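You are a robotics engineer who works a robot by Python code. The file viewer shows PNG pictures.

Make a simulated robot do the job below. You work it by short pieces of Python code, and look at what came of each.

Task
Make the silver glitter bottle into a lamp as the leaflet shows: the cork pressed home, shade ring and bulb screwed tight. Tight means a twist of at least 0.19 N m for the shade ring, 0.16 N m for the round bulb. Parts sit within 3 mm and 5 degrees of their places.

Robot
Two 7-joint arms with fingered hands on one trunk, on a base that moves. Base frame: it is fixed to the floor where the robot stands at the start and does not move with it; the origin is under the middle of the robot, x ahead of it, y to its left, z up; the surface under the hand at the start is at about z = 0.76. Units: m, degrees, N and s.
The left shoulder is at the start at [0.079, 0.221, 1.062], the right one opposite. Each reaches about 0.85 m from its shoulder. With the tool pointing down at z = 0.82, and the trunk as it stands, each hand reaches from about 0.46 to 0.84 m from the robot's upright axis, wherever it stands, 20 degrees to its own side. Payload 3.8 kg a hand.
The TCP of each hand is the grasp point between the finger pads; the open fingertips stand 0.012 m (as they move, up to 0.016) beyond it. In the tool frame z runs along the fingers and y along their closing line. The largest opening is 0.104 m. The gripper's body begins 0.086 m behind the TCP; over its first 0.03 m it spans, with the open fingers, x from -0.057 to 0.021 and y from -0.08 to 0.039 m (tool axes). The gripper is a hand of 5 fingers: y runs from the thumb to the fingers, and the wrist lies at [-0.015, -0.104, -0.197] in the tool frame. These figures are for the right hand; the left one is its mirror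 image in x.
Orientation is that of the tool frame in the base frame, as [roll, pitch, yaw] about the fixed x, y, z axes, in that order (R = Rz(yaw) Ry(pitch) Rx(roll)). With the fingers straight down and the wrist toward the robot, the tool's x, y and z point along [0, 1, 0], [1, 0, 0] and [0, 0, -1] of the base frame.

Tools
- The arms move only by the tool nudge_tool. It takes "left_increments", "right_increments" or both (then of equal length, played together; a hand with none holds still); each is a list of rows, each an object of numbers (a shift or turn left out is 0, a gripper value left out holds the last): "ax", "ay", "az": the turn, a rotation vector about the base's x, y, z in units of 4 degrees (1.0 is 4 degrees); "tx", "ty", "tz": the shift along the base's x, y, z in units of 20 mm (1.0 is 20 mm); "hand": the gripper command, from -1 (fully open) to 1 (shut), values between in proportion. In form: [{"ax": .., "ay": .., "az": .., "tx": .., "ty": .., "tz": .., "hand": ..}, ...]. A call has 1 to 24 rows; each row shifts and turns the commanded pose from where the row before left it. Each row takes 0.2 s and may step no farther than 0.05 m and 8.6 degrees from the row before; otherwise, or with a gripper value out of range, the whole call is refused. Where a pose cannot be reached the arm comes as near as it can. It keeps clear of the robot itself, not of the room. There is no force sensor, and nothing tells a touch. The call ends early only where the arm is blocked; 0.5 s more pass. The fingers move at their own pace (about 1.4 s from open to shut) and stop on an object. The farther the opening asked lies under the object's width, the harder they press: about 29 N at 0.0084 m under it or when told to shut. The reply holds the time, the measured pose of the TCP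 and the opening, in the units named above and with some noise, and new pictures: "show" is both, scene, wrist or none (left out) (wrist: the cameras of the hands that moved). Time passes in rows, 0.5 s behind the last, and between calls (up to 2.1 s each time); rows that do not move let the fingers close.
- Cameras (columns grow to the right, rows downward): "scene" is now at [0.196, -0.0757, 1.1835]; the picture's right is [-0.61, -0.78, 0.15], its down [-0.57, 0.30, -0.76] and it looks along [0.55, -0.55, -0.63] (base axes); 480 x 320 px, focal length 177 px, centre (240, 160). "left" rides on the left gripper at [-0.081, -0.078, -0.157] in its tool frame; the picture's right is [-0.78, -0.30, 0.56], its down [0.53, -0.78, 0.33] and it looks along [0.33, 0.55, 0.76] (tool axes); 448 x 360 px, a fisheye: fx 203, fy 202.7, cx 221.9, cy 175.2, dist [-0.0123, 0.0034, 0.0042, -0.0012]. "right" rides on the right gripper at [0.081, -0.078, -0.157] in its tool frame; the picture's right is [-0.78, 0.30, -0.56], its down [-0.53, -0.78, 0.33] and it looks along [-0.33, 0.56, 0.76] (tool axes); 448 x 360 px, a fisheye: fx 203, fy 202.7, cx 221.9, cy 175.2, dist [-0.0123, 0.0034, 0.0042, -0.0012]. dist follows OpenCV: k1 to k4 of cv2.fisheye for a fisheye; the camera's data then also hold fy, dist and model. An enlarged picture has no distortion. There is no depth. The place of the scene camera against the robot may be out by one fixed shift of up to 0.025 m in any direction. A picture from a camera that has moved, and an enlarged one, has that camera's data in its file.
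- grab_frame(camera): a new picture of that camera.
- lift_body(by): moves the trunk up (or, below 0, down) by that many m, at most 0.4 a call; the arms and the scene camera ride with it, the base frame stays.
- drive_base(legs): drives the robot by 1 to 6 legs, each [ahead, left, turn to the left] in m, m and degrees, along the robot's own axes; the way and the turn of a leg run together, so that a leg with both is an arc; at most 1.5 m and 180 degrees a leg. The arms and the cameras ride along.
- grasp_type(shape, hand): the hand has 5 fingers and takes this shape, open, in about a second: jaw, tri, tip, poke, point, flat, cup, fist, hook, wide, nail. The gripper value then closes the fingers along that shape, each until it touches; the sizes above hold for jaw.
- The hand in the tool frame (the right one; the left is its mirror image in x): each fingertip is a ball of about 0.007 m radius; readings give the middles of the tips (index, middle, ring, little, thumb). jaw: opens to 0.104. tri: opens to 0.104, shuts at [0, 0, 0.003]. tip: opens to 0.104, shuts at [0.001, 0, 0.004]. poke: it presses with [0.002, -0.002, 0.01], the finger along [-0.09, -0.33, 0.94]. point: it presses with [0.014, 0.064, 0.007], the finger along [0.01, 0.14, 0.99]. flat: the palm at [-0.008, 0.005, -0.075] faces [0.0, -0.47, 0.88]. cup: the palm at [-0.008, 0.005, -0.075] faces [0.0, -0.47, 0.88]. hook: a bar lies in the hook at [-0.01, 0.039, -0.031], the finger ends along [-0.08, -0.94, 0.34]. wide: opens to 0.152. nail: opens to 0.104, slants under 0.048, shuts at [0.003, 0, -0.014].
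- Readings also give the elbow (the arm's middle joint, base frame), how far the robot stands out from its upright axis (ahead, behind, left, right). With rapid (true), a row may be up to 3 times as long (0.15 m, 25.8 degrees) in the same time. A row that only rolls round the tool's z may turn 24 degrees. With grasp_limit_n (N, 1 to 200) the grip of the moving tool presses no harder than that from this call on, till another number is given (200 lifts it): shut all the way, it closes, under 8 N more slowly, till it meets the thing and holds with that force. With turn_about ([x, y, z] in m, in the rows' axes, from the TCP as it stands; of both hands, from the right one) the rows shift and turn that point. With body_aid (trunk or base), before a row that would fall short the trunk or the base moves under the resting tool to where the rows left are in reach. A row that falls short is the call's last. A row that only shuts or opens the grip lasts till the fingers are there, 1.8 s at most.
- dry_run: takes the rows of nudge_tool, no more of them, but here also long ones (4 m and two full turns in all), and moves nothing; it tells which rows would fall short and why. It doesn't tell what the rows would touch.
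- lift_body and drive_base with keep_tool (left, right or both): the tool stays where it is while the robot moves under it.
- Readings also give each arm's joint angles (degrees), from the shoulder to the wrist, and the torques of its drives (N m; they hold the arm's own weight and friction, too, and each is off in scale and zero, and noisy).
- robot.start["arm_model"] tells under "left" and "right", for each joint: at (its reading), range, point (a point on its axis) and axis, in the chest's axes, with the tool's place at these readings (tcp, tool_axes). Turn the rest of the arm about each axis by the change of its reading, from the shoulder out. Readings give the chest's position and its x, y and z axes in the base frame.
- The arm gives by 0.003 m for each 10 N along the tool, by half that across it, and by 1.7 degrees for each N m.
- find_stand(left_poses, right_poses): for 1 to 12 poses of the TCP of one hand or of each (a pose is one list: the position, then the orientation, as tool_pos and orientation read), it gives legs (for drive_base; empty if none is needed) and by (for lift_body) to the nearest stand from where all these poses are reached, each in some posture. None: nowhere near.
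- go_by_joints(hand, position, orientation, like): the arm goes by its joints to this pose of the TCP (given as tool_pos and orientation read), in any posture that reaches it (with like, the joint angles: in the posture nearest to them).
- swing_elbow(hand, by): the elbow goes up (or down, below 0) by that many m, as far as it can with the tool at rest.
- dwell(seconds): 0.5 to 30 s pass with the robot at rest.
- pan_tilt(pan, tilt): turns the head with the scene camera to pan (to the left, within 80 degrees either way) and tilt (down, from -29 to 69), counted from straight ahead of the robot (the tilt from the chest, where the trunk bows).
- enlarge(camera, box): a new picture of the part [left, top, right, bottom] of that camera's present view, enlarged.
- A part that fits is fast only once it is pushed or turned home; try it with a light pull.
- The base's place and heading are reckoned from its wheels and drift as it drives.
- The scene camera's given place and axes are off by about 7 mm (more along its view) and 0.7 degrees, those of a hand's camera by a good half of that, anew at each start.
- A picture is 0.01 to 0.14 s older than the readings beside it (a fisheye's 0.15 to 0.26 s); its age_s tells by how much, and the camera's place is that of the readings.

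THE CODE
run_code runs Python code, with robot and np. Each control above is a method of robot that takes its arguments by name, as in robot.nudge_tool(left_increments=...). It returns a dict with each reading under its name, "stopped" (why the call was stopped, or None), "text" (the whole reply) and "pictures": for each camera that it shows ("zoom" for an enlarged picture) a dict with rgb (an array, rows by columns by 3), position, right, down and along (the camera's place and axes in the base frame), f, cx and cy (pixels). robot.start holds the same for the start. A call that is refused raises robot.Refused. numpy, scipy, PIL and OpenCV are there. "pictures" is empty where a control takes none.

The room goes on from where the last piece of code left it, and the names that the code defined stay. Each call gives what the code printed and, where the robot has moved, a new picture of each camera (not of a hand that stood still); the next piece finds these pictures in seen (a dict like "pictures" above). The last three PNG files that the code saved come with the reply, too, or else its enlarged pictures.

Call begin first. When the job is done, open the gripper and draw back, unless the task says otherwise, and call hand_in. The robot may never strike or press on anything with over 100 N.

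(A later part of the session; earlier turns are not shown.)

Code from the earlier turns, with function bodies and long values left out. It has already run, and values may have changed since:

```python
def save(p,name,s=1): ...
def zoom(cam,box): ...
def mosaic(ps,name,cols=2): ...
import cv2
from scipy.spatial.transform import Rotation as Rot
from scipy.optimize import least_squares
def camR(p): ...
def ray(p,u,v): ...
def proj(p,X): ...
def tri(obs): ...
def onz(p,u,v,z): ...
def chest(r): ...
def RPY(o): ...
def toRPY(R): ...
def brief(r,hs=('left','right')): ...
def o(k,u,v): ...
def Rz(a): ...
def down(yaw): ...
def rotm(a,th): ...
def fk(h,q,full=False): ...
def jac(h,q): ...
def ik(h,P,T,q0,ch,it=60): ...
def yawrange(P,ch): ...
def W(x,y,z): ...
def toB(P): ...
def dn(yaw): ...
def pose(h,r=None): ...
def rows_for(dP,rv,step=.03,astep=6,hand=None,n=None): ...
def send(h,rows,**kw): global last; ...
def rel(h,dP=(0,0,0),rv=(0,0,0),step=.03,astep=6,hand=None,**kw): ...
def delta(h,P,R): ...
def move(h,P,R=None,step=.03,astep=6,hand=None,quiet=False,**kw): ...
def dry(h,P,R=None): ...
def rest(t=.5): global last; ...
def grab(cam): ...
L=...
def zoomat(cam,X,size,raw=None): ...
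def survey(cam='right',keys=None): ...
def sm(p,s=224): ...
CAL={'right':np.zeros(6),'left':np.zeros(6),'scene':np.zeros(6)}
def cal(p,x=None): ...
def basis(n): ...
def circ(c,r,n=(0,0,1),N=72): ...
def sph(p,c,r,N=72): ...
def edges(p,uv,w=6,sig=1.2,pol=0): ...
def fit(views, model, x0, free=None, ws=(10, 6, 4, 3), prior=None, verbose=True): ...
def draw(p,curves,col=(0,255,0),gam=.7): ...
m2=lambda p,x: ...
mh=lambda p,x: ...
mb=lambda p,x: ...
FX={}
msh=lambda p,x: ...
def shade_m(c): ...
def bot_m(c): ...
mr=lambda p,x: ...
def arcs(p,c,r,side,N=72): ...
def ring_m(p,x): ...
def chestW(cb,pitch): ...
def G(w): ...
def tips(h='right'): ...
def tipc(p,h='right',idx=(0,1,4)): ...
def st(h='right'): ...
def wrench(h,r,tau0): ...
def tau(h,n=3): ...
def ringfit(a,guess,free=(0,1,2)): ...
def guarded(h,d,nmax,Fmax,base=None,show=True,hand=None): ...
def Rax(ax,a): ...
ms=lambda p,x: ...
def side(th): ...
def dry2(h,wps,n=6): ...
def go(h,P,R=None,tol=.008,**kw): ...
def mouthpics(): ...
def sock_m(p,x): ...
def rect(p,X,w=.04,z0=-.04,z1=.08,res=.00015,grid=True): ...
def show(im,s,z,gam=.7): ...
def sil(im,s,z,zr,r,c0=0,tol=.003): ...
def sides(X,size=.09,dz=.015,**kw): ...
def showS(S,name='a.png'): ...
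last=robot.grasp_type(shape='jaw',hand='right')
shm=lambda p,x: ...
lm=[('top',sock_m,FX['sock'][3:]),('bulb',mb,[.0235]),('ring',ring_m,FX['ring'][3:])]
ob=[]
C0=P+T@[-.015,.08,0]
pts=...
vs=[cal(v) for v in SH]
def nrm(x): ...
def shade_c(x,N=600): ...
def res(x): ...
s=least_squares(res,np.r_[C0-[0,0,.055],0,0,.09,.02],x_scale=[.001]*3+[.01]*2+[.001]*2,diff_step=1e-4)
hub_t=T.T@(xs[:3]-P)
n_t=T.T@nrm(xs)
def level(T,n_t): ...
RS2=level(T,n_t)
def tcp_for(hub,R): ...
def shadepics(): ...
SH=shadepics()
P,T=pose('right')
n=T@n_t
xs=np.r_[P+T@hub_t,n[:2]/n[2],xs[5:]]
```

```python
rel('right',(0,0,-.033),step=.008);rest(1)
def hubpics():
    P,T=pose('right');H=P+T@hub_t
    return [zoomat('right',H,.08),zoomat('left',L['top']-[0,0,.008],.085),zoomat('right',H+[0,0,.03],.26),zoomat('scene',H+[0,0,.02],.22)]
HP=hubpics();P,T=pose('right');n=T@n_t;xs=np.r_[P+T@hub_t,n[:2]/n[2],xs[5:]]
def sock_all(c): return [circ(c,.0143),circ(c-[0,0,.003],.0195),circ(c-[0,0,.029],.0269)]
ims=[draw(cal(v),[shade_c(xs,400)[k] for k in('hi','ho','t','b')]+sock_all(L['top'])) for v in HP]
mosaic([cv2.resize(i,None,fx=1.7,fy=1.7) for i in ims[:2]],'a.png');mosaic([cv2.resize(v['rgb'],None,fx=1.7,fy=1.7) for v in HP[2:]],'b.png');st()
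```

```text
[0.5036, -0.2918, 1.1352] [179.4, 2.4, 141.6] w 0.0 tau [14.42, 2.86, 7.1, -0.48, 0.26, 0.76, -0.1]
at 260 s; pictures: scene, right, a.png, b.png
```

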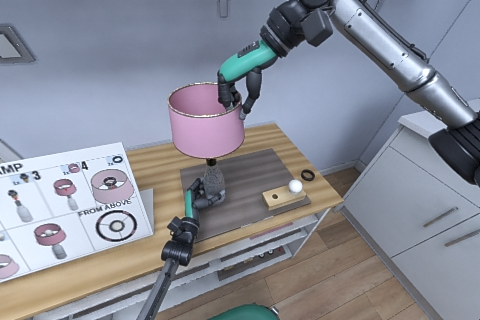

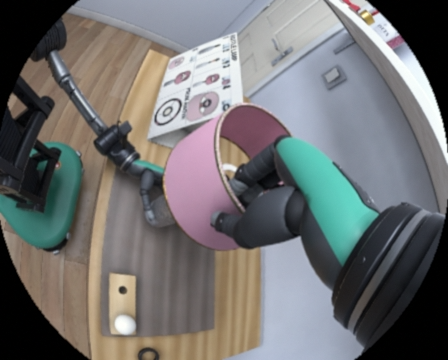

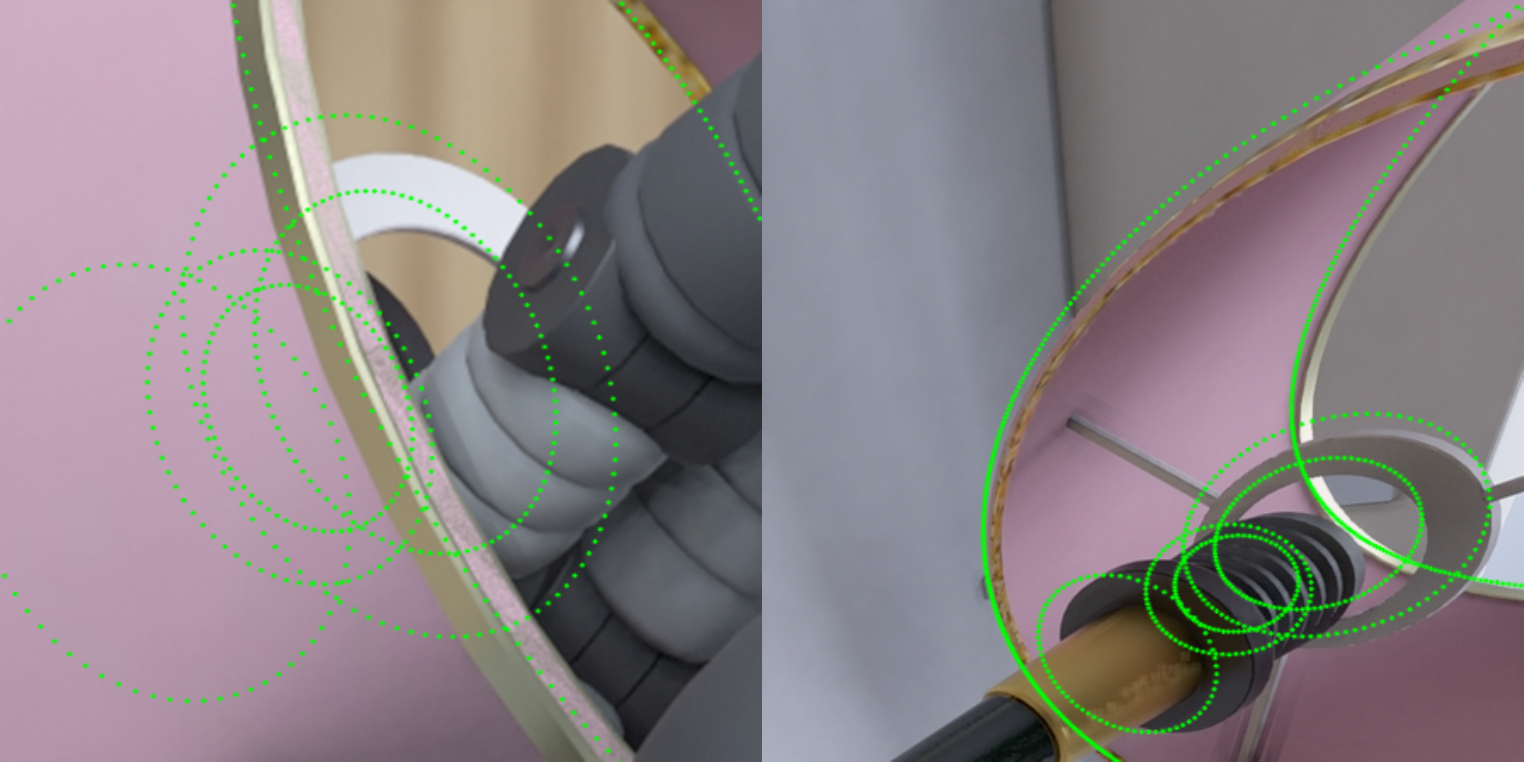

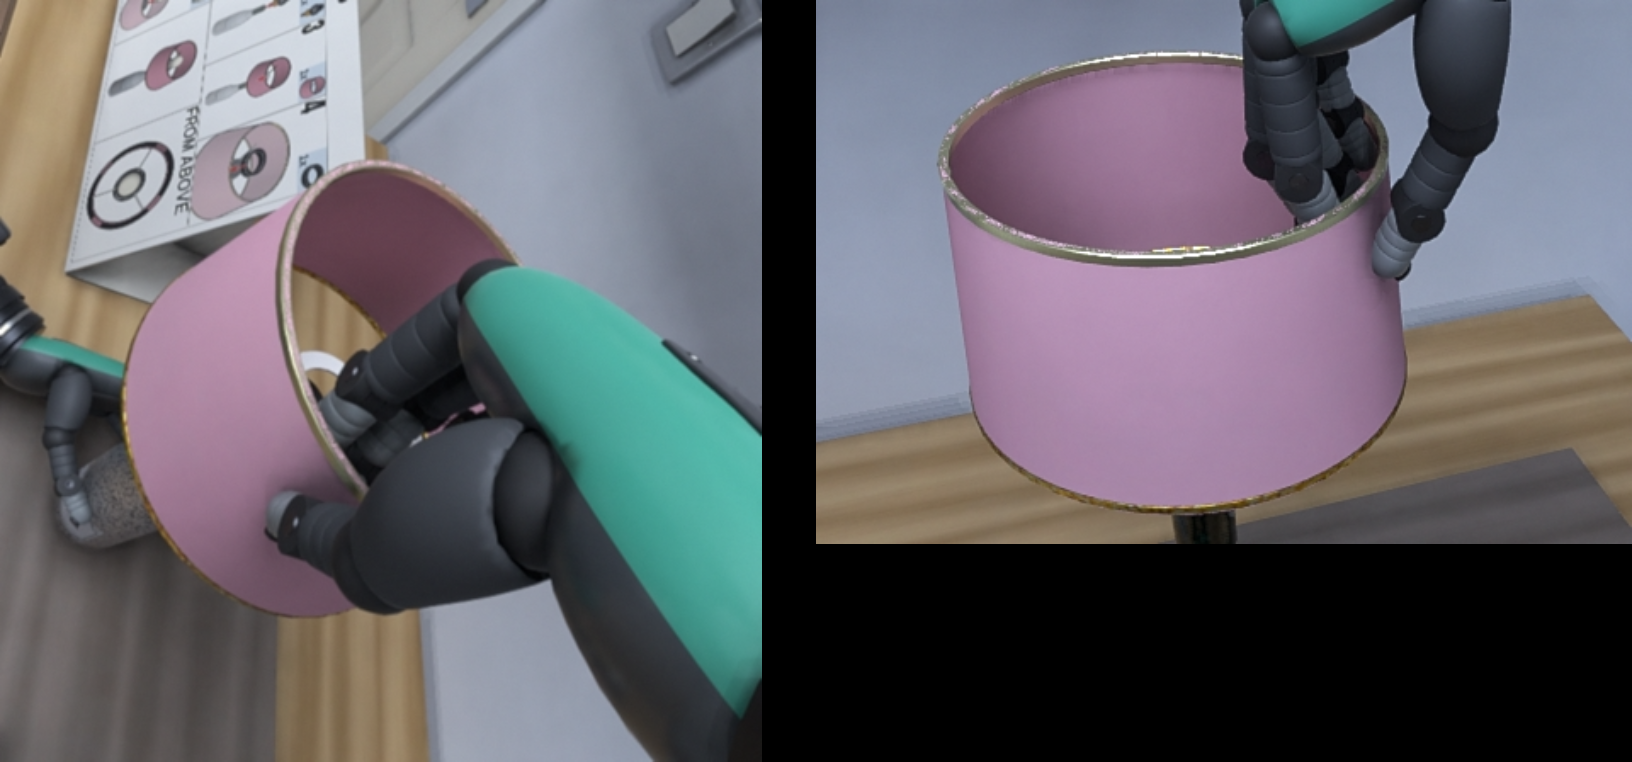

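```python
def look(p,X,size,N=800):
    d=np.array(X)-p['position'];D=np.linalg.norm(d);d/=D;r_=np.cross(d,[0,0,1.]);r_/=np.linalg.norm(r_);dn_=np.cross(d,r_)
    q=dict(position=p['position'],right=r_,down=dn_,along=d,f=N*D/size,cx=N/2,cy=N/2,cam=p.get('cam'))
    u,v=np.meshgrid(np.arange(N)+.5,np.arange(N)+.5)
    Q=p['position']+(np.stack([(u-N/2)/q['f'],(v-N/2)/q['f'],np.ones_like(u)],-1).reshape(-1,3))@camR(q).T
    uv=proj(p,Q).reshape(N,N,2).astype(np.float32)-.5
    q['rgb']=cv2.remap(p['rgb'],uv[...,0],uv[...,1],cv2.INTER_CUBIC);return q
q=look(cal(HP[1]),L['top']-[0,0,.005],.11)
mosaic([draw(q,[]),draw(q,[shade_c(xs,400)[k] for k in('hi','ho')]+sock_all(L['top']))],'a.png')
```

```text
at 260 s; pictures: a.png
```

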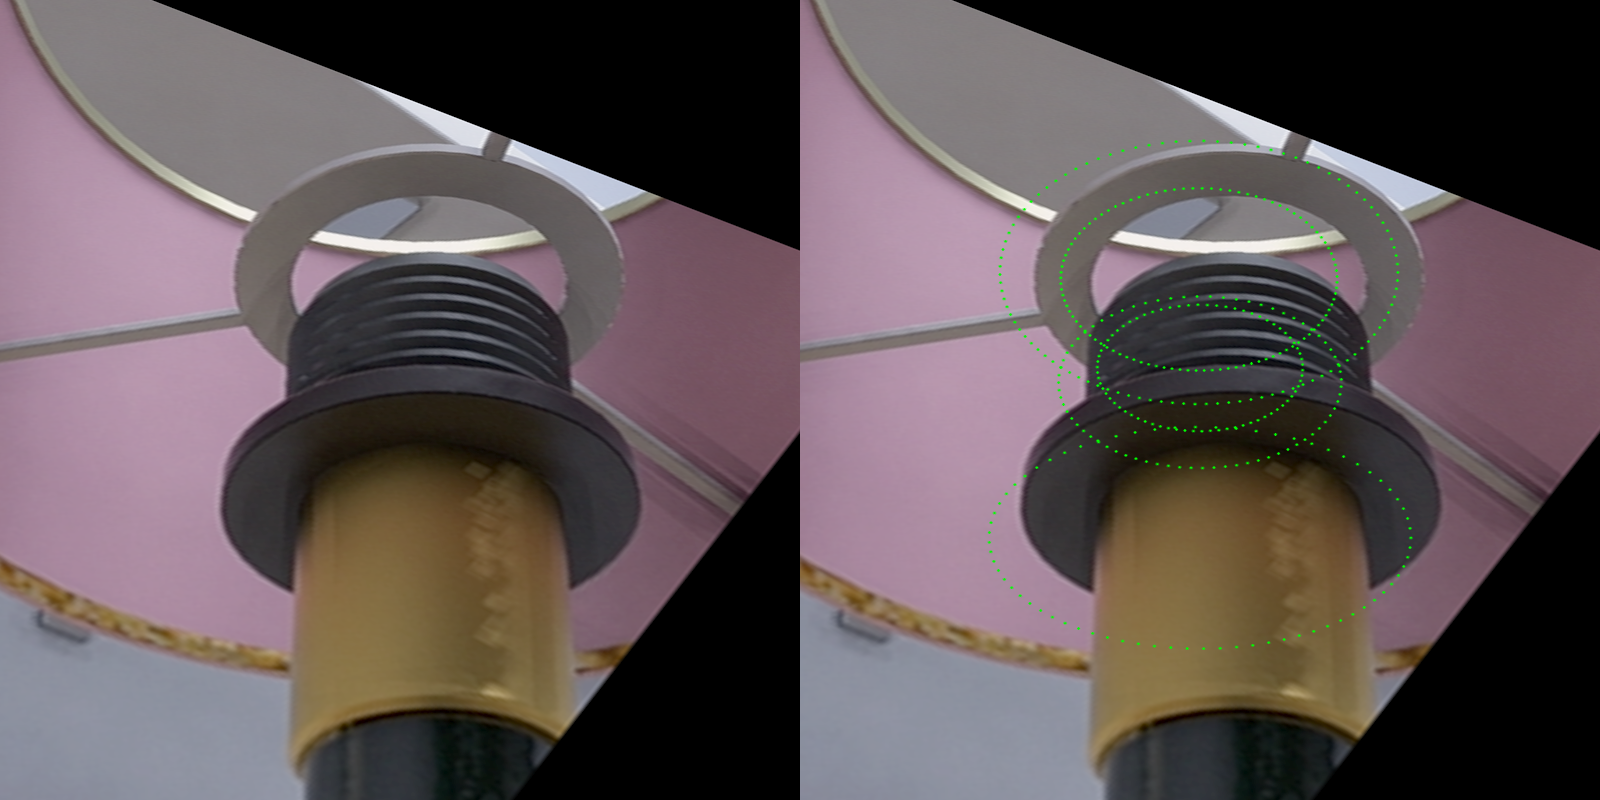

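```python
fl=lambda p,x:[(circ(x[:3]-[0,0,.029],.0269,N=120),0)]
o_,d=ray(q,431,503);X0=o_+d*np.linalg.norm(L['top']-[0,0,.029]-o_)*1.01+[0,0,.029]
xf=fit([q],fl,X0,ws=(10,6,4));sh=L['top']-xf;print('left cam shift',sh)
CAL['left'][:3]+=camR(HP[1]).T@sh
def arc_n(c,r,n,a0,a1,N=30):
    a,b,n=basis(n);t=np.radians(np.linspace(a0,a1,N));return c+r*(np.outer(np.cos(t),a)+np.outer(np.sin(t),b))
def arcv(p,c,r,n,side,half=1.2,N=40):
    a,b,n=basis(n);d=p['position']-c;a0=np.arctan2(d@b,d@a)+(0 if side=='near' else np.pi);return arc_n(c,r,n,np.degrees(a0-half),np.degrees(a0+half),N)
def hub_m(p,x):
    n=nrm(x);c=x[:3]
    if p['cam']=='left': return [(arcv(p,c,.029,n,'near',1.8,60),0),(arcv(p,c-n*.0015,.0202,n,'near',1.8,60),0)]
    return [(circ(c,.029,n,150),-1),(circ(c,.0202,n,150),1)]
ql=look(cal(HP[1]),L['top']-[0,0,.005],.11);pr=cal(HP[0])
dl=L['top']-ql['position'];dl[2]=0;dl/=np.linalg.norm(dl)
x0=np.r_[xs[:3]+dl*.005-[0,0,.002],xs[3:5]]
x=fit([ql,pr],hub_m,x0,free=[0,1,2,3,4],ws=(14,9,5,3),prior=lambda x:(x[3:5]-x0[3:5])/.01)
print('hub - top mm',(x[:3]-L['top'])*1000,'tilt',np.degrees(x[3:5]))
xx=np.r_[x,xs[5:]]
mosaic([draw(ql,hub_m(ql,x)+sock_all(L['top'])),cv2.resize(draw(pr,hub_m(pr,x)+sock_all(L['top'])),(800,800))],'a.png')
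mosaic([draw(cal(v),list(shade_c(xx,120).values())) for v in HP[2:]],'b.png')
```

```text
fit [ 0.5643 -0.2499  1.0734] med px 0.67 n 73
left cam shift [ 0.0039  0.0013 -0.0083]
fit [ 0.5713 -0.2541  1.0782 -0.0147  0.0228] med px 0.49 n 134
hub - top mm [ 3.1295 -5.4682 13.1574] tilt [-0.8408  1.3067]
at 260 s; pictures: a.png, b.png
```

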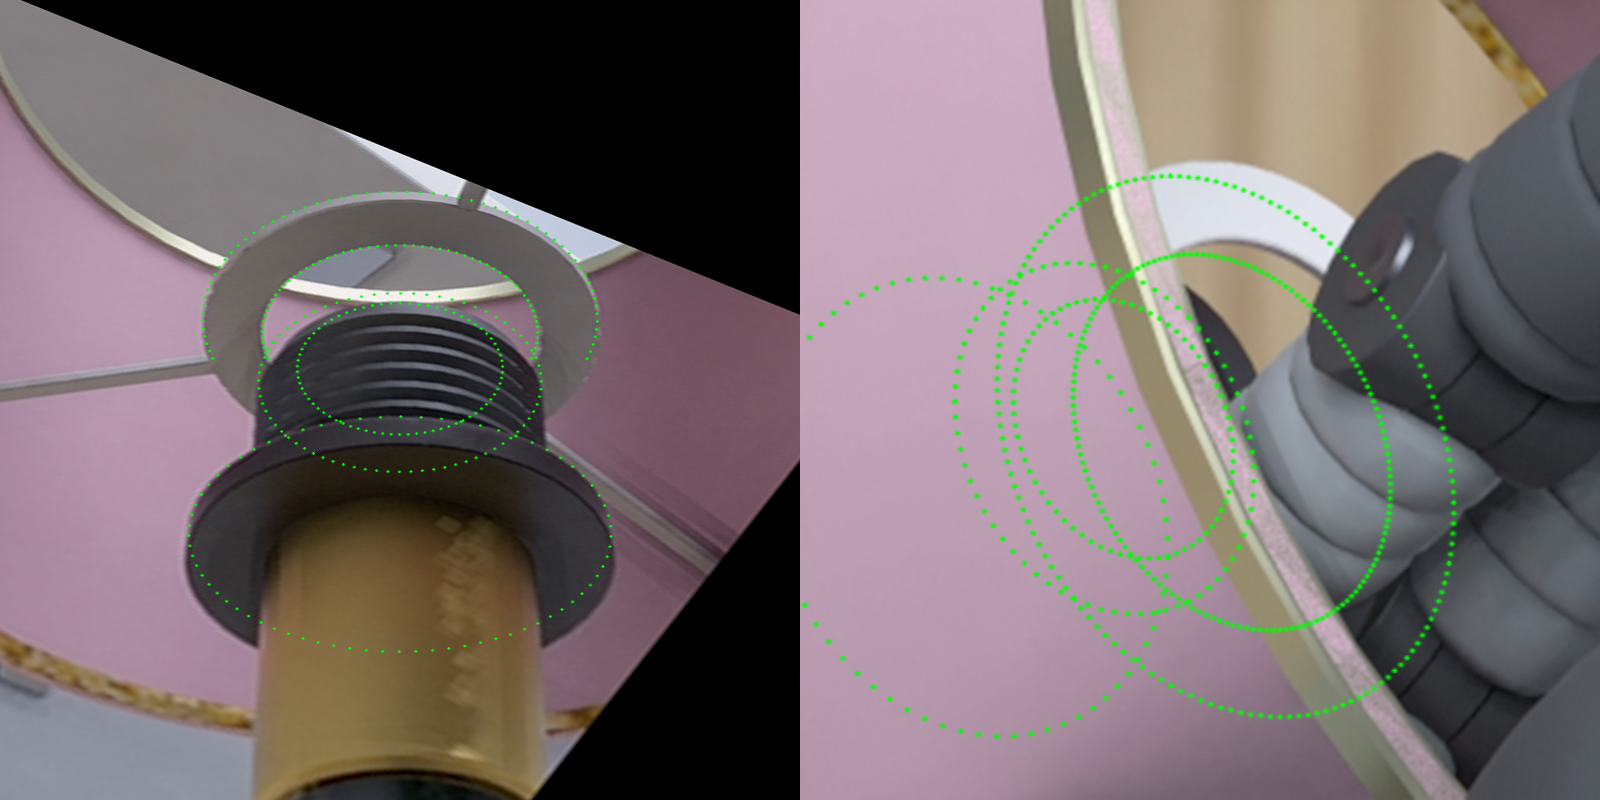

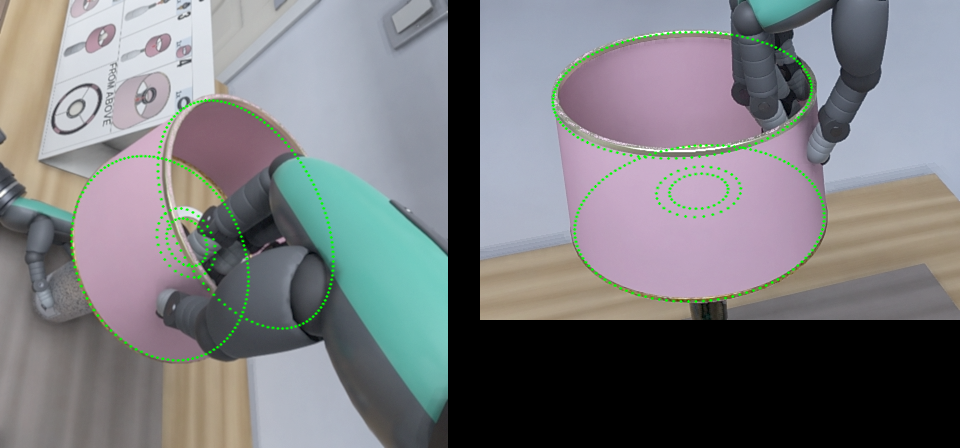

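```python
P,T=pose('right');hub_t=T.T@(x[:3]-P);n_t=T.T@nrm(x)
rel('right',(-.0031,.0055,0),step=.003);rel('right',(0,0,-.008),step=.004);rest(1)
def hubcheck(guess):
    global HP,ql,pr
    HP=hubpics();ql=look(cal(HP[1]),L['top']-[0,0,.005],.11);pr=cal(HP[0])
    xf=fit([ql],fl,L['top'],ws=(10,6,4),prior=lambda x:(x-L['top'])/.002)
    x=fit([ql],hub_m,guess,ws=(14,9,5,3),prior=lambda x:np.r_[(x[3:5]-guess[3:5])/.01,(x[:3]-guess[:3])/.003])
    print('hub - top mm',(x[:3]-xf)*1000,'tilt',np.degrees(x[3:5]))
    mosaic([draw(ql,hub_m(ql,x)+fl(ql,xf)),cv2.resize(draw(pr,hub_m(pr,x)+sock_all(xf)),(800,800))],'a.png');return x,xf
x,xf=hubcheck(x+[-.0031,.0055,-.008,0,0]);st()
```

```text
fit [ 0.5683 -0.2489  1.0654] med px 0.49 n 74
fit [ 0.5685 -0.2487  1.0698 -0.0108  0.0046] med px 0.39 n 90
hub - top mm [0.2069 0.1933 4.4672] tilt [-0.621   0.2645]
[0.4993, -0.2862, 1.1285] [179.3, 2.4, 141.6] w 0.0003 tau [14.37, 3.09, 7.1, -0.52, 0.26, 0.76, -0.1]
at 263 s; pictures: scene, right, a.png
```

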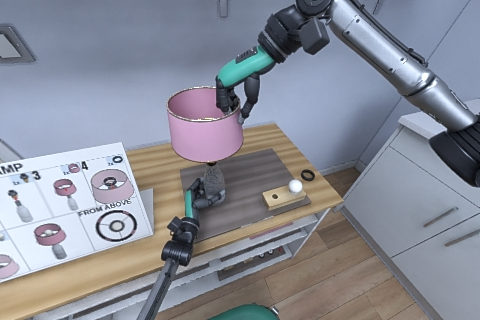

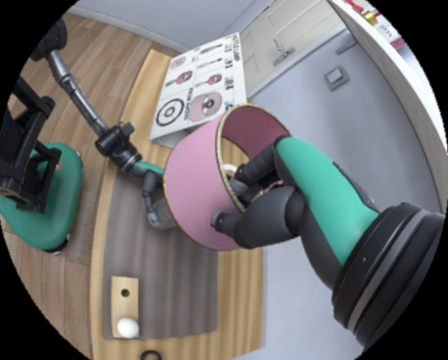

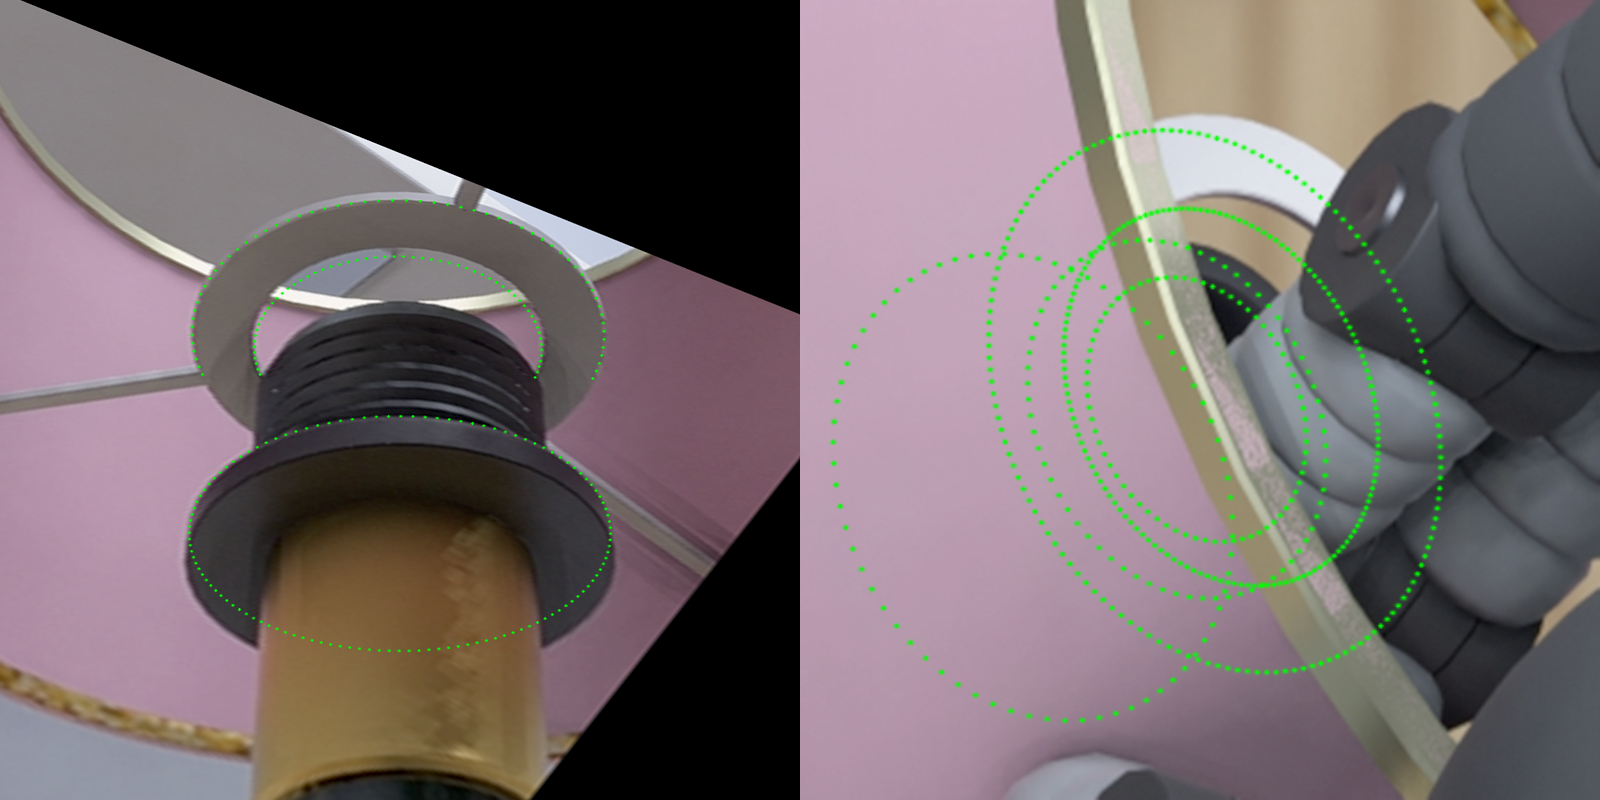

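```python
hit,ts=guarded('right',(0,0,-.003),5,2.0)
rest();HP=hubpics();ql=look(cal(HP[1]),L['top']-[0,0,.005],.11)
mosaic([draw(ql,[]),cv2.resize(draw(HP[0],[]),(800,800))],'a.png')
```

```text
0 F [-1.1 -0.6 -0.1] M [ 0.14 -0.21 -0.05] [0.4985, -0.2852, 1.1253] [179.3, 2.4, 141.6] 0.0
1 F [-1.   0.1 -0.6] M [ 0.03 -0.27 -0.18] [0.4993, -0.2841, 1.121] [179.3, 2.4, 141.6] 0.0
2 F [-0.6 -1.  -0.9] M [ 0.28 -0.21 -0.  ] [0.4997, -0.2849, 1.1179] [179.4, 2.4, 141.6] 0.0
3 F [-0.8 -0.1 -0.4] M [ 0.07 -0.17 -0.12] [0.4998, -0.2857, 1.1161] [179.3, 2.4, 141.6] 0.0
4 F [-0.5 -0.6 -1.1] M [ 0.21 -0.28 -0.01] [0.499, -0.2842, 1.1126] [179.3, 2.4, 141.6] 0.0
at 268 s; pictures: scene, right, a.png
```

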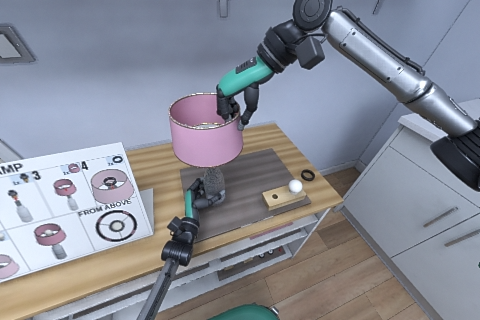

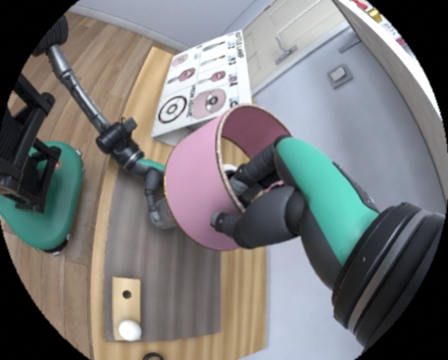

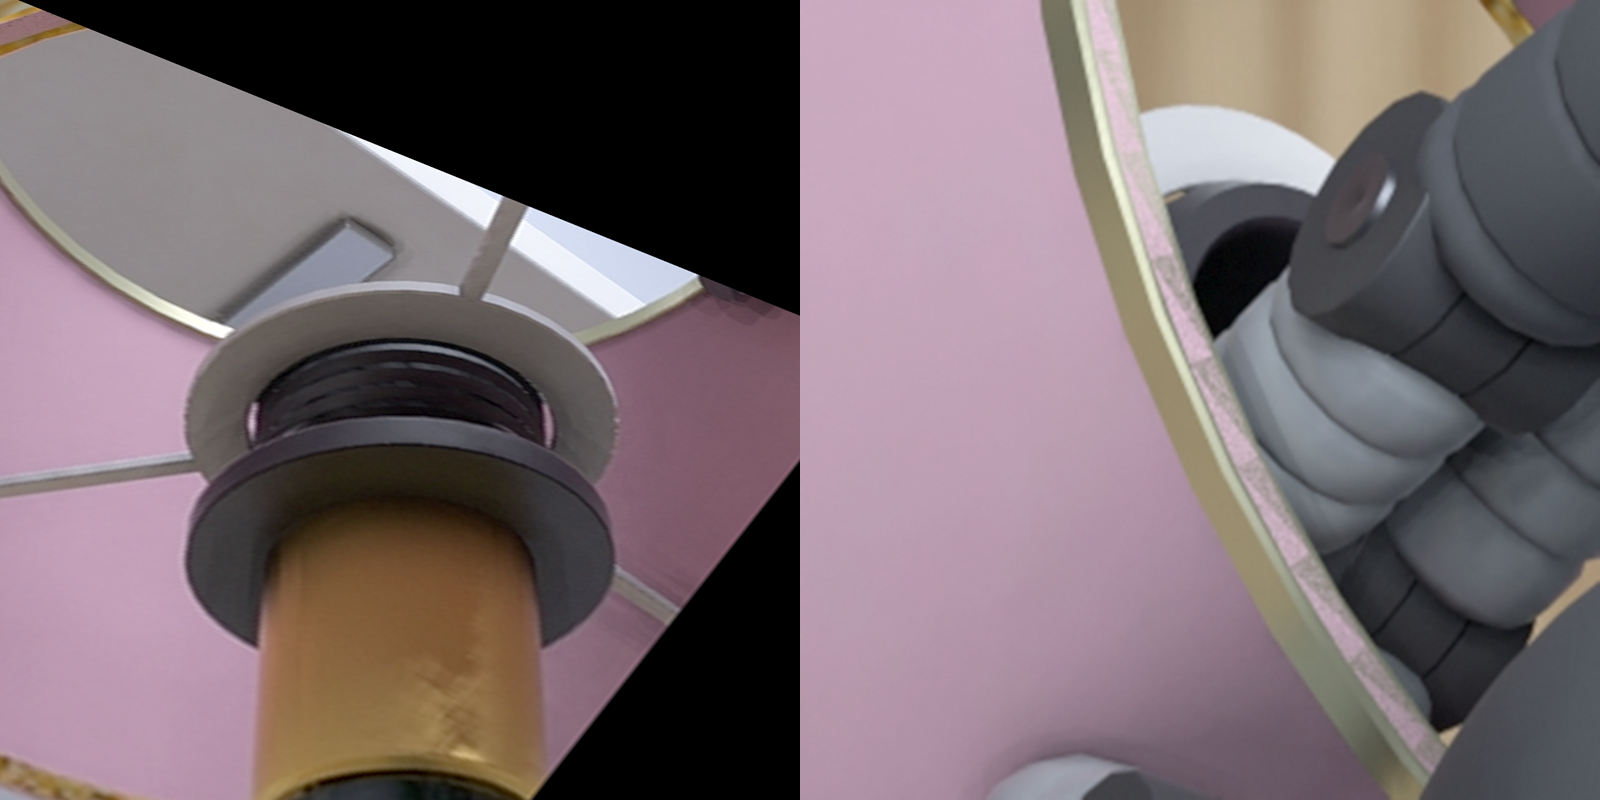

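```python
hit,_=guarded('right',(0,0,-.003),5,3.0,base=ts)
def lview(X=None,size=.11): 
    return look(cal(zoomat('left',L['top']-[0,0,.02],.085)),L['top']-[0,0,.015],size)
rest();q1=lview()
hit,_=guarded('right',(0,0,-.0015),2,2.5,base=ts);rest();q2=lview()
mosaic([draw(q1,[]),draw(q2,[])],'a.png')
```

```text
0 F [ 0.4 -0.8 -0.8] M [ 0.19 -0.02  0.07] [0.4988, -0.2852, 1.109] [179.3, 2.4, 141.6] 0.0
1 F [-1.5  0.1 -0.6] M [ 0.03 -0.37 -0.19] [0.4989, -0.2848, 1.1063] [179.3, 2.4, 141.6] 0.0002
2 F [-2.1 -0.3 -0.5] M [ 0.16 -0.47 -0.11] [0.5002, -0.2852, 1.1041] [179.4, 2.4, 141.6] 0.0002
3 F [-2.   0.2 -0.9] M [ 0.05 -0.5  -0.22] [0.4999, -0.2856, 1.1004] [179.2, 2.4, 141.5] 0.0002
4 F [-1.7 -0.3 -0.4] M [ 0.1  -0.36 -0.17] [0.4997, -0.2852, 1.0971] [179.2, 2.4, 141.5] 0.0002
0 F [-2.3 -0.2 -1.1] M [ 0.13 -0.54 -0.19] [0.4991, -0.2859, 1.0949] [179.3, 2.4, 141.4] 0.0
1 F [-1.8 -0.1 -1.5] M [ 0.13 -0.47 -0.16] [0.4993, -0.2864, 1.0943] [179.3, 2.4, 141.4] 0.0
at 273 s; pictures: scene, right, a.png
```

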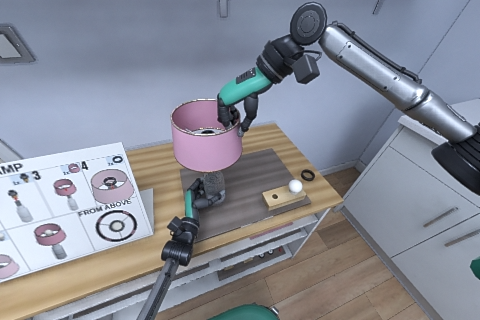

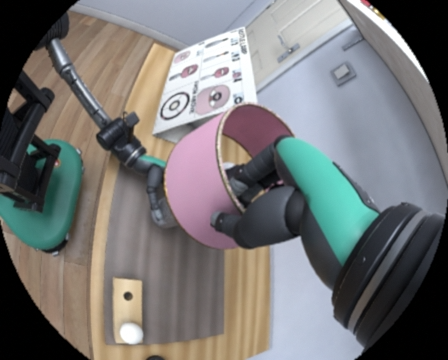

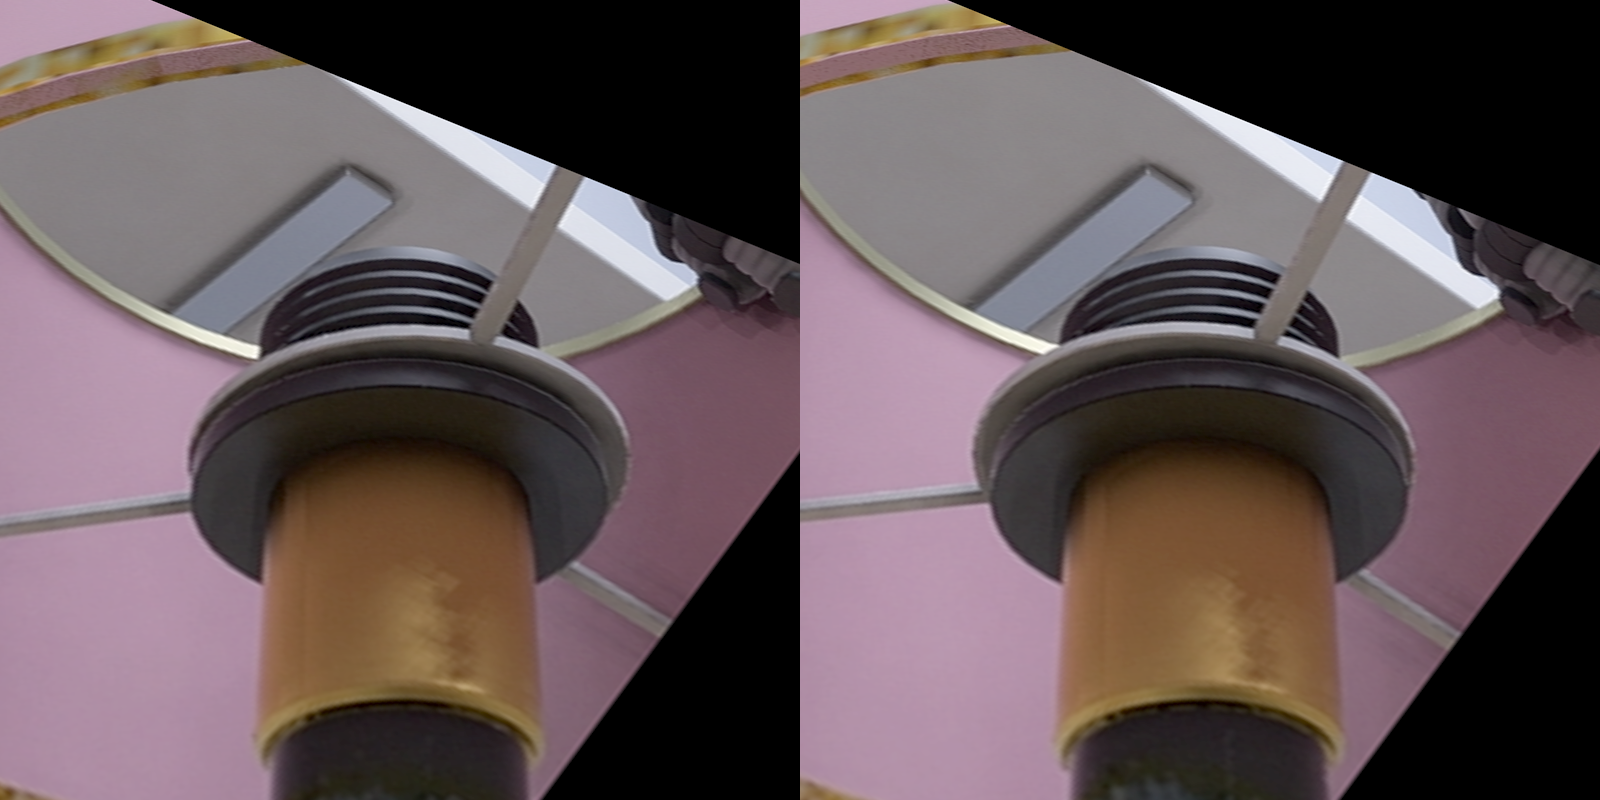

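```python
rel('right',(0,0,.0015))
send('right',[{'hand':G(w)} for w in(.004,.008,.012,.018,.025,.035,.045,.055)]+[{'hand':G(.055)}]);rest();st();print(last['right_fingertips']);q1=lview()
P,T=pose('right');rel('right',[0,0,.07]+T[:,1]*.004,step=.01);rest();q2=lview()
mosaic([draw(q1,[]),draw(q2,[])],'a.png');save(zoomat('scene',L['top'],.26),'b.png',1.5)
```

```text
[0.5005, -0.2848, 1.0952] [179.3, 2.5, 141.5] w 0.0538 tau [13.68, 3.57, 6.97, -0.23, 0.24, 0.67, -0.09]
[[0.0058, 0.0337, 0.0043], [-0.0116, 0.0342, 0.0035], [-0.0273, 0.0351, 0.0], [-0.0418, 0.0369, -0.0134], [0.0006, -0.0346, 0.0026]]
at 281 s; pictures: scene, right, a.png, b.png
```

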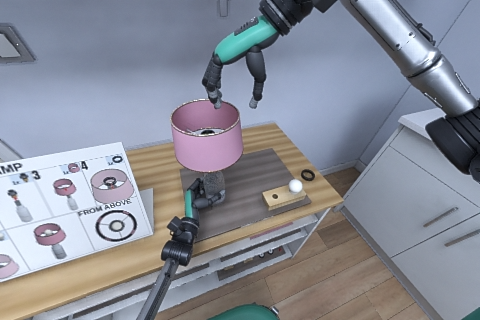

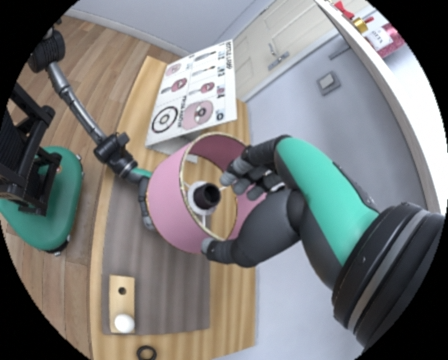

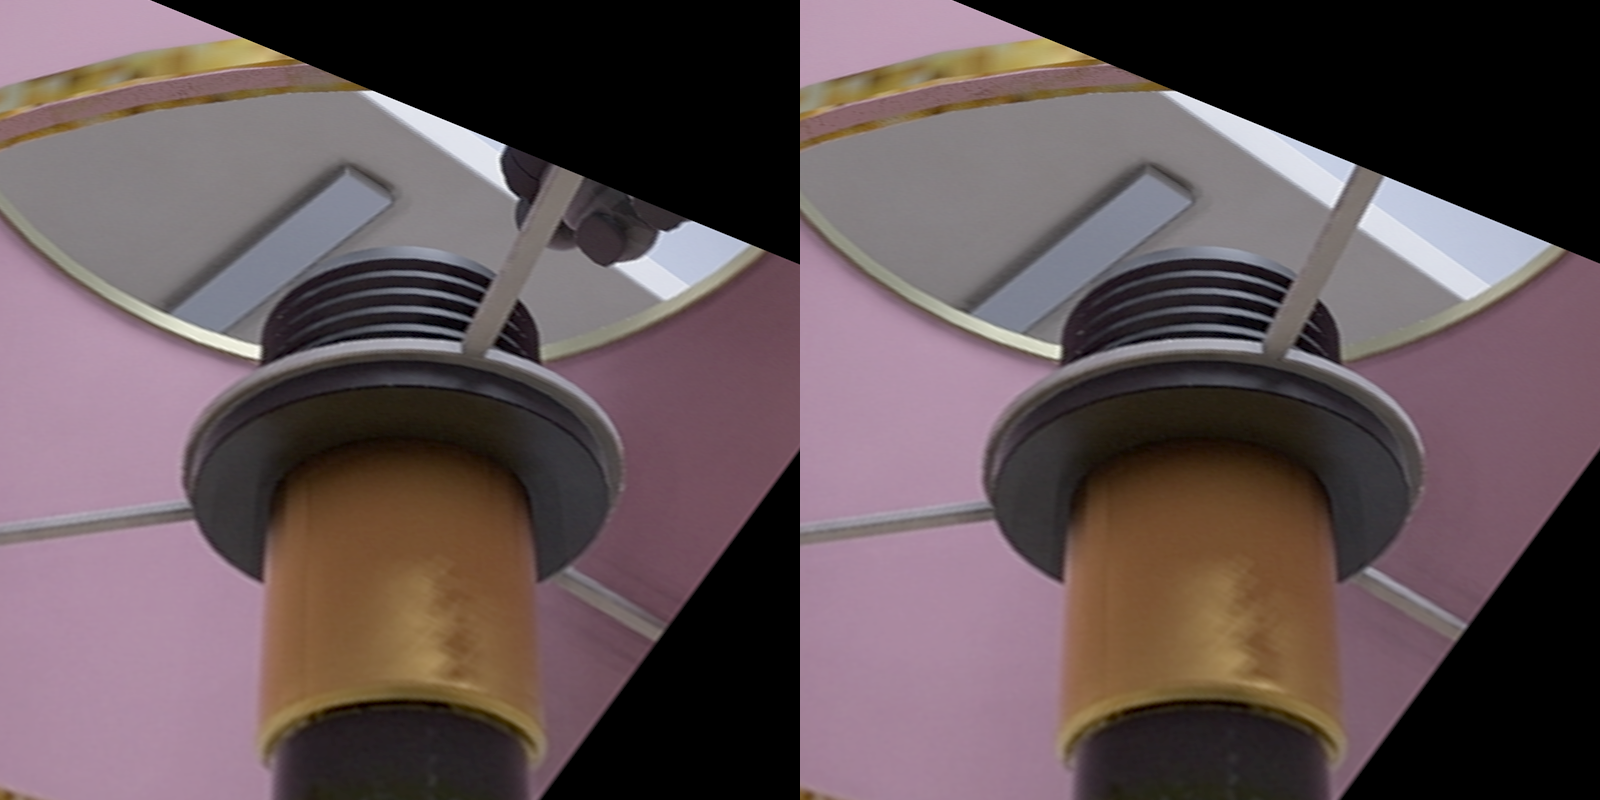

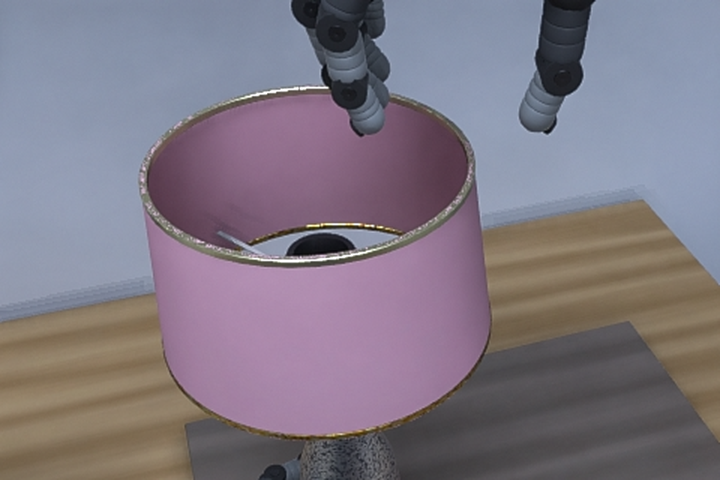

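```python
go('right',W(.48,-.38,1.16),dn(50))
last=robot.grasp_type(shape='tri',hand='right')
go('right',L['ring']+[0,0,.15],dn(30),hand=G(.072),grasp_limit_n=200)
go('right',L['ring']+[0,0,.03],dn(30),step=.02);rest()
a=zoomat('right',L['ring'],.10);x,i1=ringfit(a,L['ring']);x2,_=ringfit(a,L['ring'],free=(0,1));save(i1,'a.png',1.5);st();st('left')
```

```text
right err mm [-2.9861 -1.9844 -0.3   ] deg [ 0.2751 -0.0658  0.1003] q [68.9, 72.5, -38.5, 89.5, 103.5, -87.4, -33.7] chest [0.1102, 0.0058, 1.235]
right err mm [-0.1259 -1.0459 -1.3641] deg [-0.1561 -0.2359  0.1997] q [40.7, 78.3, -45.4, 77.6, 107.8, -51.8, -44.7] chest [0.11, 0.0055, 1.235]
right err mm [-0.3259 -0.5459  0.9359] deg [-0.   0.  -0.2] q [37.5, 66.9, -51.4, 63.2, 112.8, -43.3, -59.3] chest [0.1107, 0.0059, 1.2317]
fit [ 0.4356 -0.622   0.7715  0.0205  0.0279  0.0129] med px 0.25 n 118
ring in tool [-0.0019 -0.0012  0.0324]
fit [ 0.4342 -0.6212  0.7744  0.0205  0.0279  0.0129] med px 0.98 n 116
ring in tool [-0.0008 -0.0023  0.0295]
[0.4363, -0.6199, 0.8039] [179.9, 0.1, 101.9] w 0.0711 tau [12.19, 11.94, 6.26, 0.13, 0.46, 0.33, -0.06]
[0.5691, -0.2521, 0.8507] [92.2, 89.8, 6.1] w 0.0602 tau [8.37, -4.93, 0.41, 6.86, 0.01, 0.92, -0.02]
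at 289 s; pictures: scene, right, a.png
```

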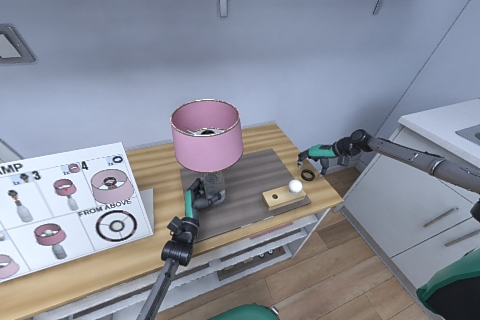

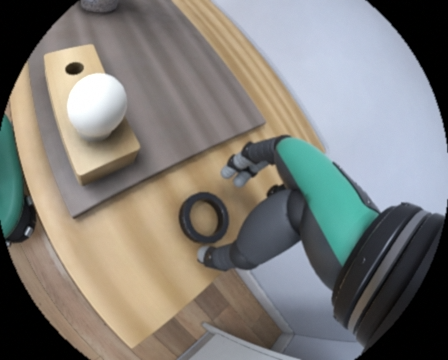

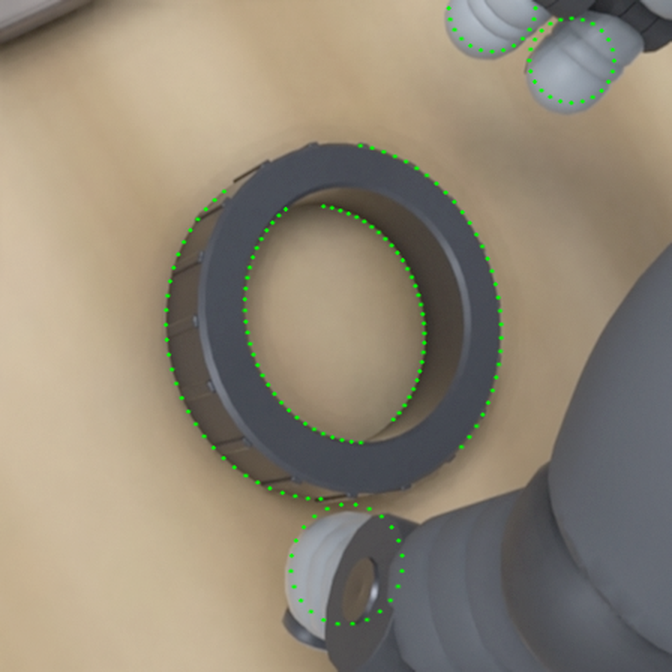

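```python
P,T=pose('right');rel('right',T@[-.0012,.0005,0]+[0,0,-.024],step=.008)
hit,t=guarded('right',(0,0,-.0015),9,1.8)
rel('right',(0,0,.003));st()
send('right',[{'hand':1}],grasp_limit_n=7);rest(1);st()
send('right',[{'hand':1}],grasp_limit_n=12);rest(.5);st();print(last['right_fingertips'])
rel('right',(0,0,.03),step=.008);rest();P,T=pose('right')
def ring5(p,x):
    n=nrm(x);c=x[:3];b=c-n*.0129
    return [(arcv(p,c,.0205,n,'near'),0),(arcv(p,c,.0279,n,'far',1.0),0),(arcv(p,b,.0279,n,'near'),0),(arcv(p,b,.0205,n,'far'),0)]
def ringhand():
    P,T=pose('right');a=zoomat('right',P,.10);p=cal(a);g=np.r_[P+T@[0,-.003,0],0,0]
    x=fit([p],ring5,g,ws=(14,9,5,3));print('ring in tool',T.T@(x[:3]-P),'n',T.T@nrm(x));return x,draw(p,ring5(p,x)+tipc(p)),a
x,im,RH=ringhand();save(im,'a.png',2);st()
```

```text
0 F [ 0.7 -0.7 -0.8] M [0.18 0.01 0.12] [0.4346, -0.6231, 0.7789] [179.9, 0.1, 101.9] 0.0711
1 F [-0.5  0.3  0.3] M [-0.05 -0.17 -0.08] [0.435, -0.6225, 0.7765] [179.9, 0.1, 101.9] 0.0711
2 F [ 0.  -0.6 -0.5] M [ 0.17 -0.05  0.11] [0.4362, -0.6222, 0.775] [179.9, 0.1, 101.9] 0.0711
3 F [ 0.6 -1.  -0.3] M [0.28 0.08 0.25] [0.4349, -0.6225, 0.774] [179.9, 0.1, 101.9] 0.0711
4 F [ 0.1 -0.7 -0.4] M [ 0.16 -0.03  0.1 ] [0.4349, -0.6229, 0.7728] [179.9, 0.1, 101.9] 0.0711
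5 F [-1.   0.8 -1.3] M [-0.14 -0.32 -0.05] [0.4342, -0.6223, 0.7711] [179.8, 0.0, 102.1] 0.071
6 F [ 0.8 -1.1 -5.7] M [ 0.17 -0.06  0.07] [0.4346, -0.6225, 0.7712] [179.7, 0.1, 102.1] 0.0709
[0.4345, -0.6228, 0.7718] [179.8, 0.0, 102.1] w 0.072 tau [12.22, 10.55, 5.2, -0.16, 0.33, 0.13, -0.05]
[0.435, -0.6228, 0.7714] [180.0, 0.2, 102.0] w 0.0486 tau [12.19, 10.98, 5.82, 0.21, 0.45, 0.22, -0.08]
[0.4354, -0.6221, 0.772] [179.9, 0.2, 102.0] w 0.0478 tau [12.09, 11.47, 5.59, 0.03, 0.4, 0.23, -0.1]
[[0.0093, 0.0318, 0.0035], [-0.0086, 0.0314, 0.0041], [-0.0252, -0.0044, -0.0654], [-0.0366, -0.0059, -0.0717], [0.0, -0.0319, 0.0035]]
fit [ 0.4355 -0.6218  0.8023 -0.01    0.0074] med px 0.21 n 144
ring in tool [-0.0003  0.0004  0.0005] n [ 0.0059 -0.0065 -1.    ]
[0.4351, -0.6216, 0.8028] [179.9, 0.2, 102.0] w 0.0476 tau [11.99, 11.09, 6.41, 0.1, 0.46, 0.31, -0.06]
at 301 s; pictures: scene, right, a.png
```

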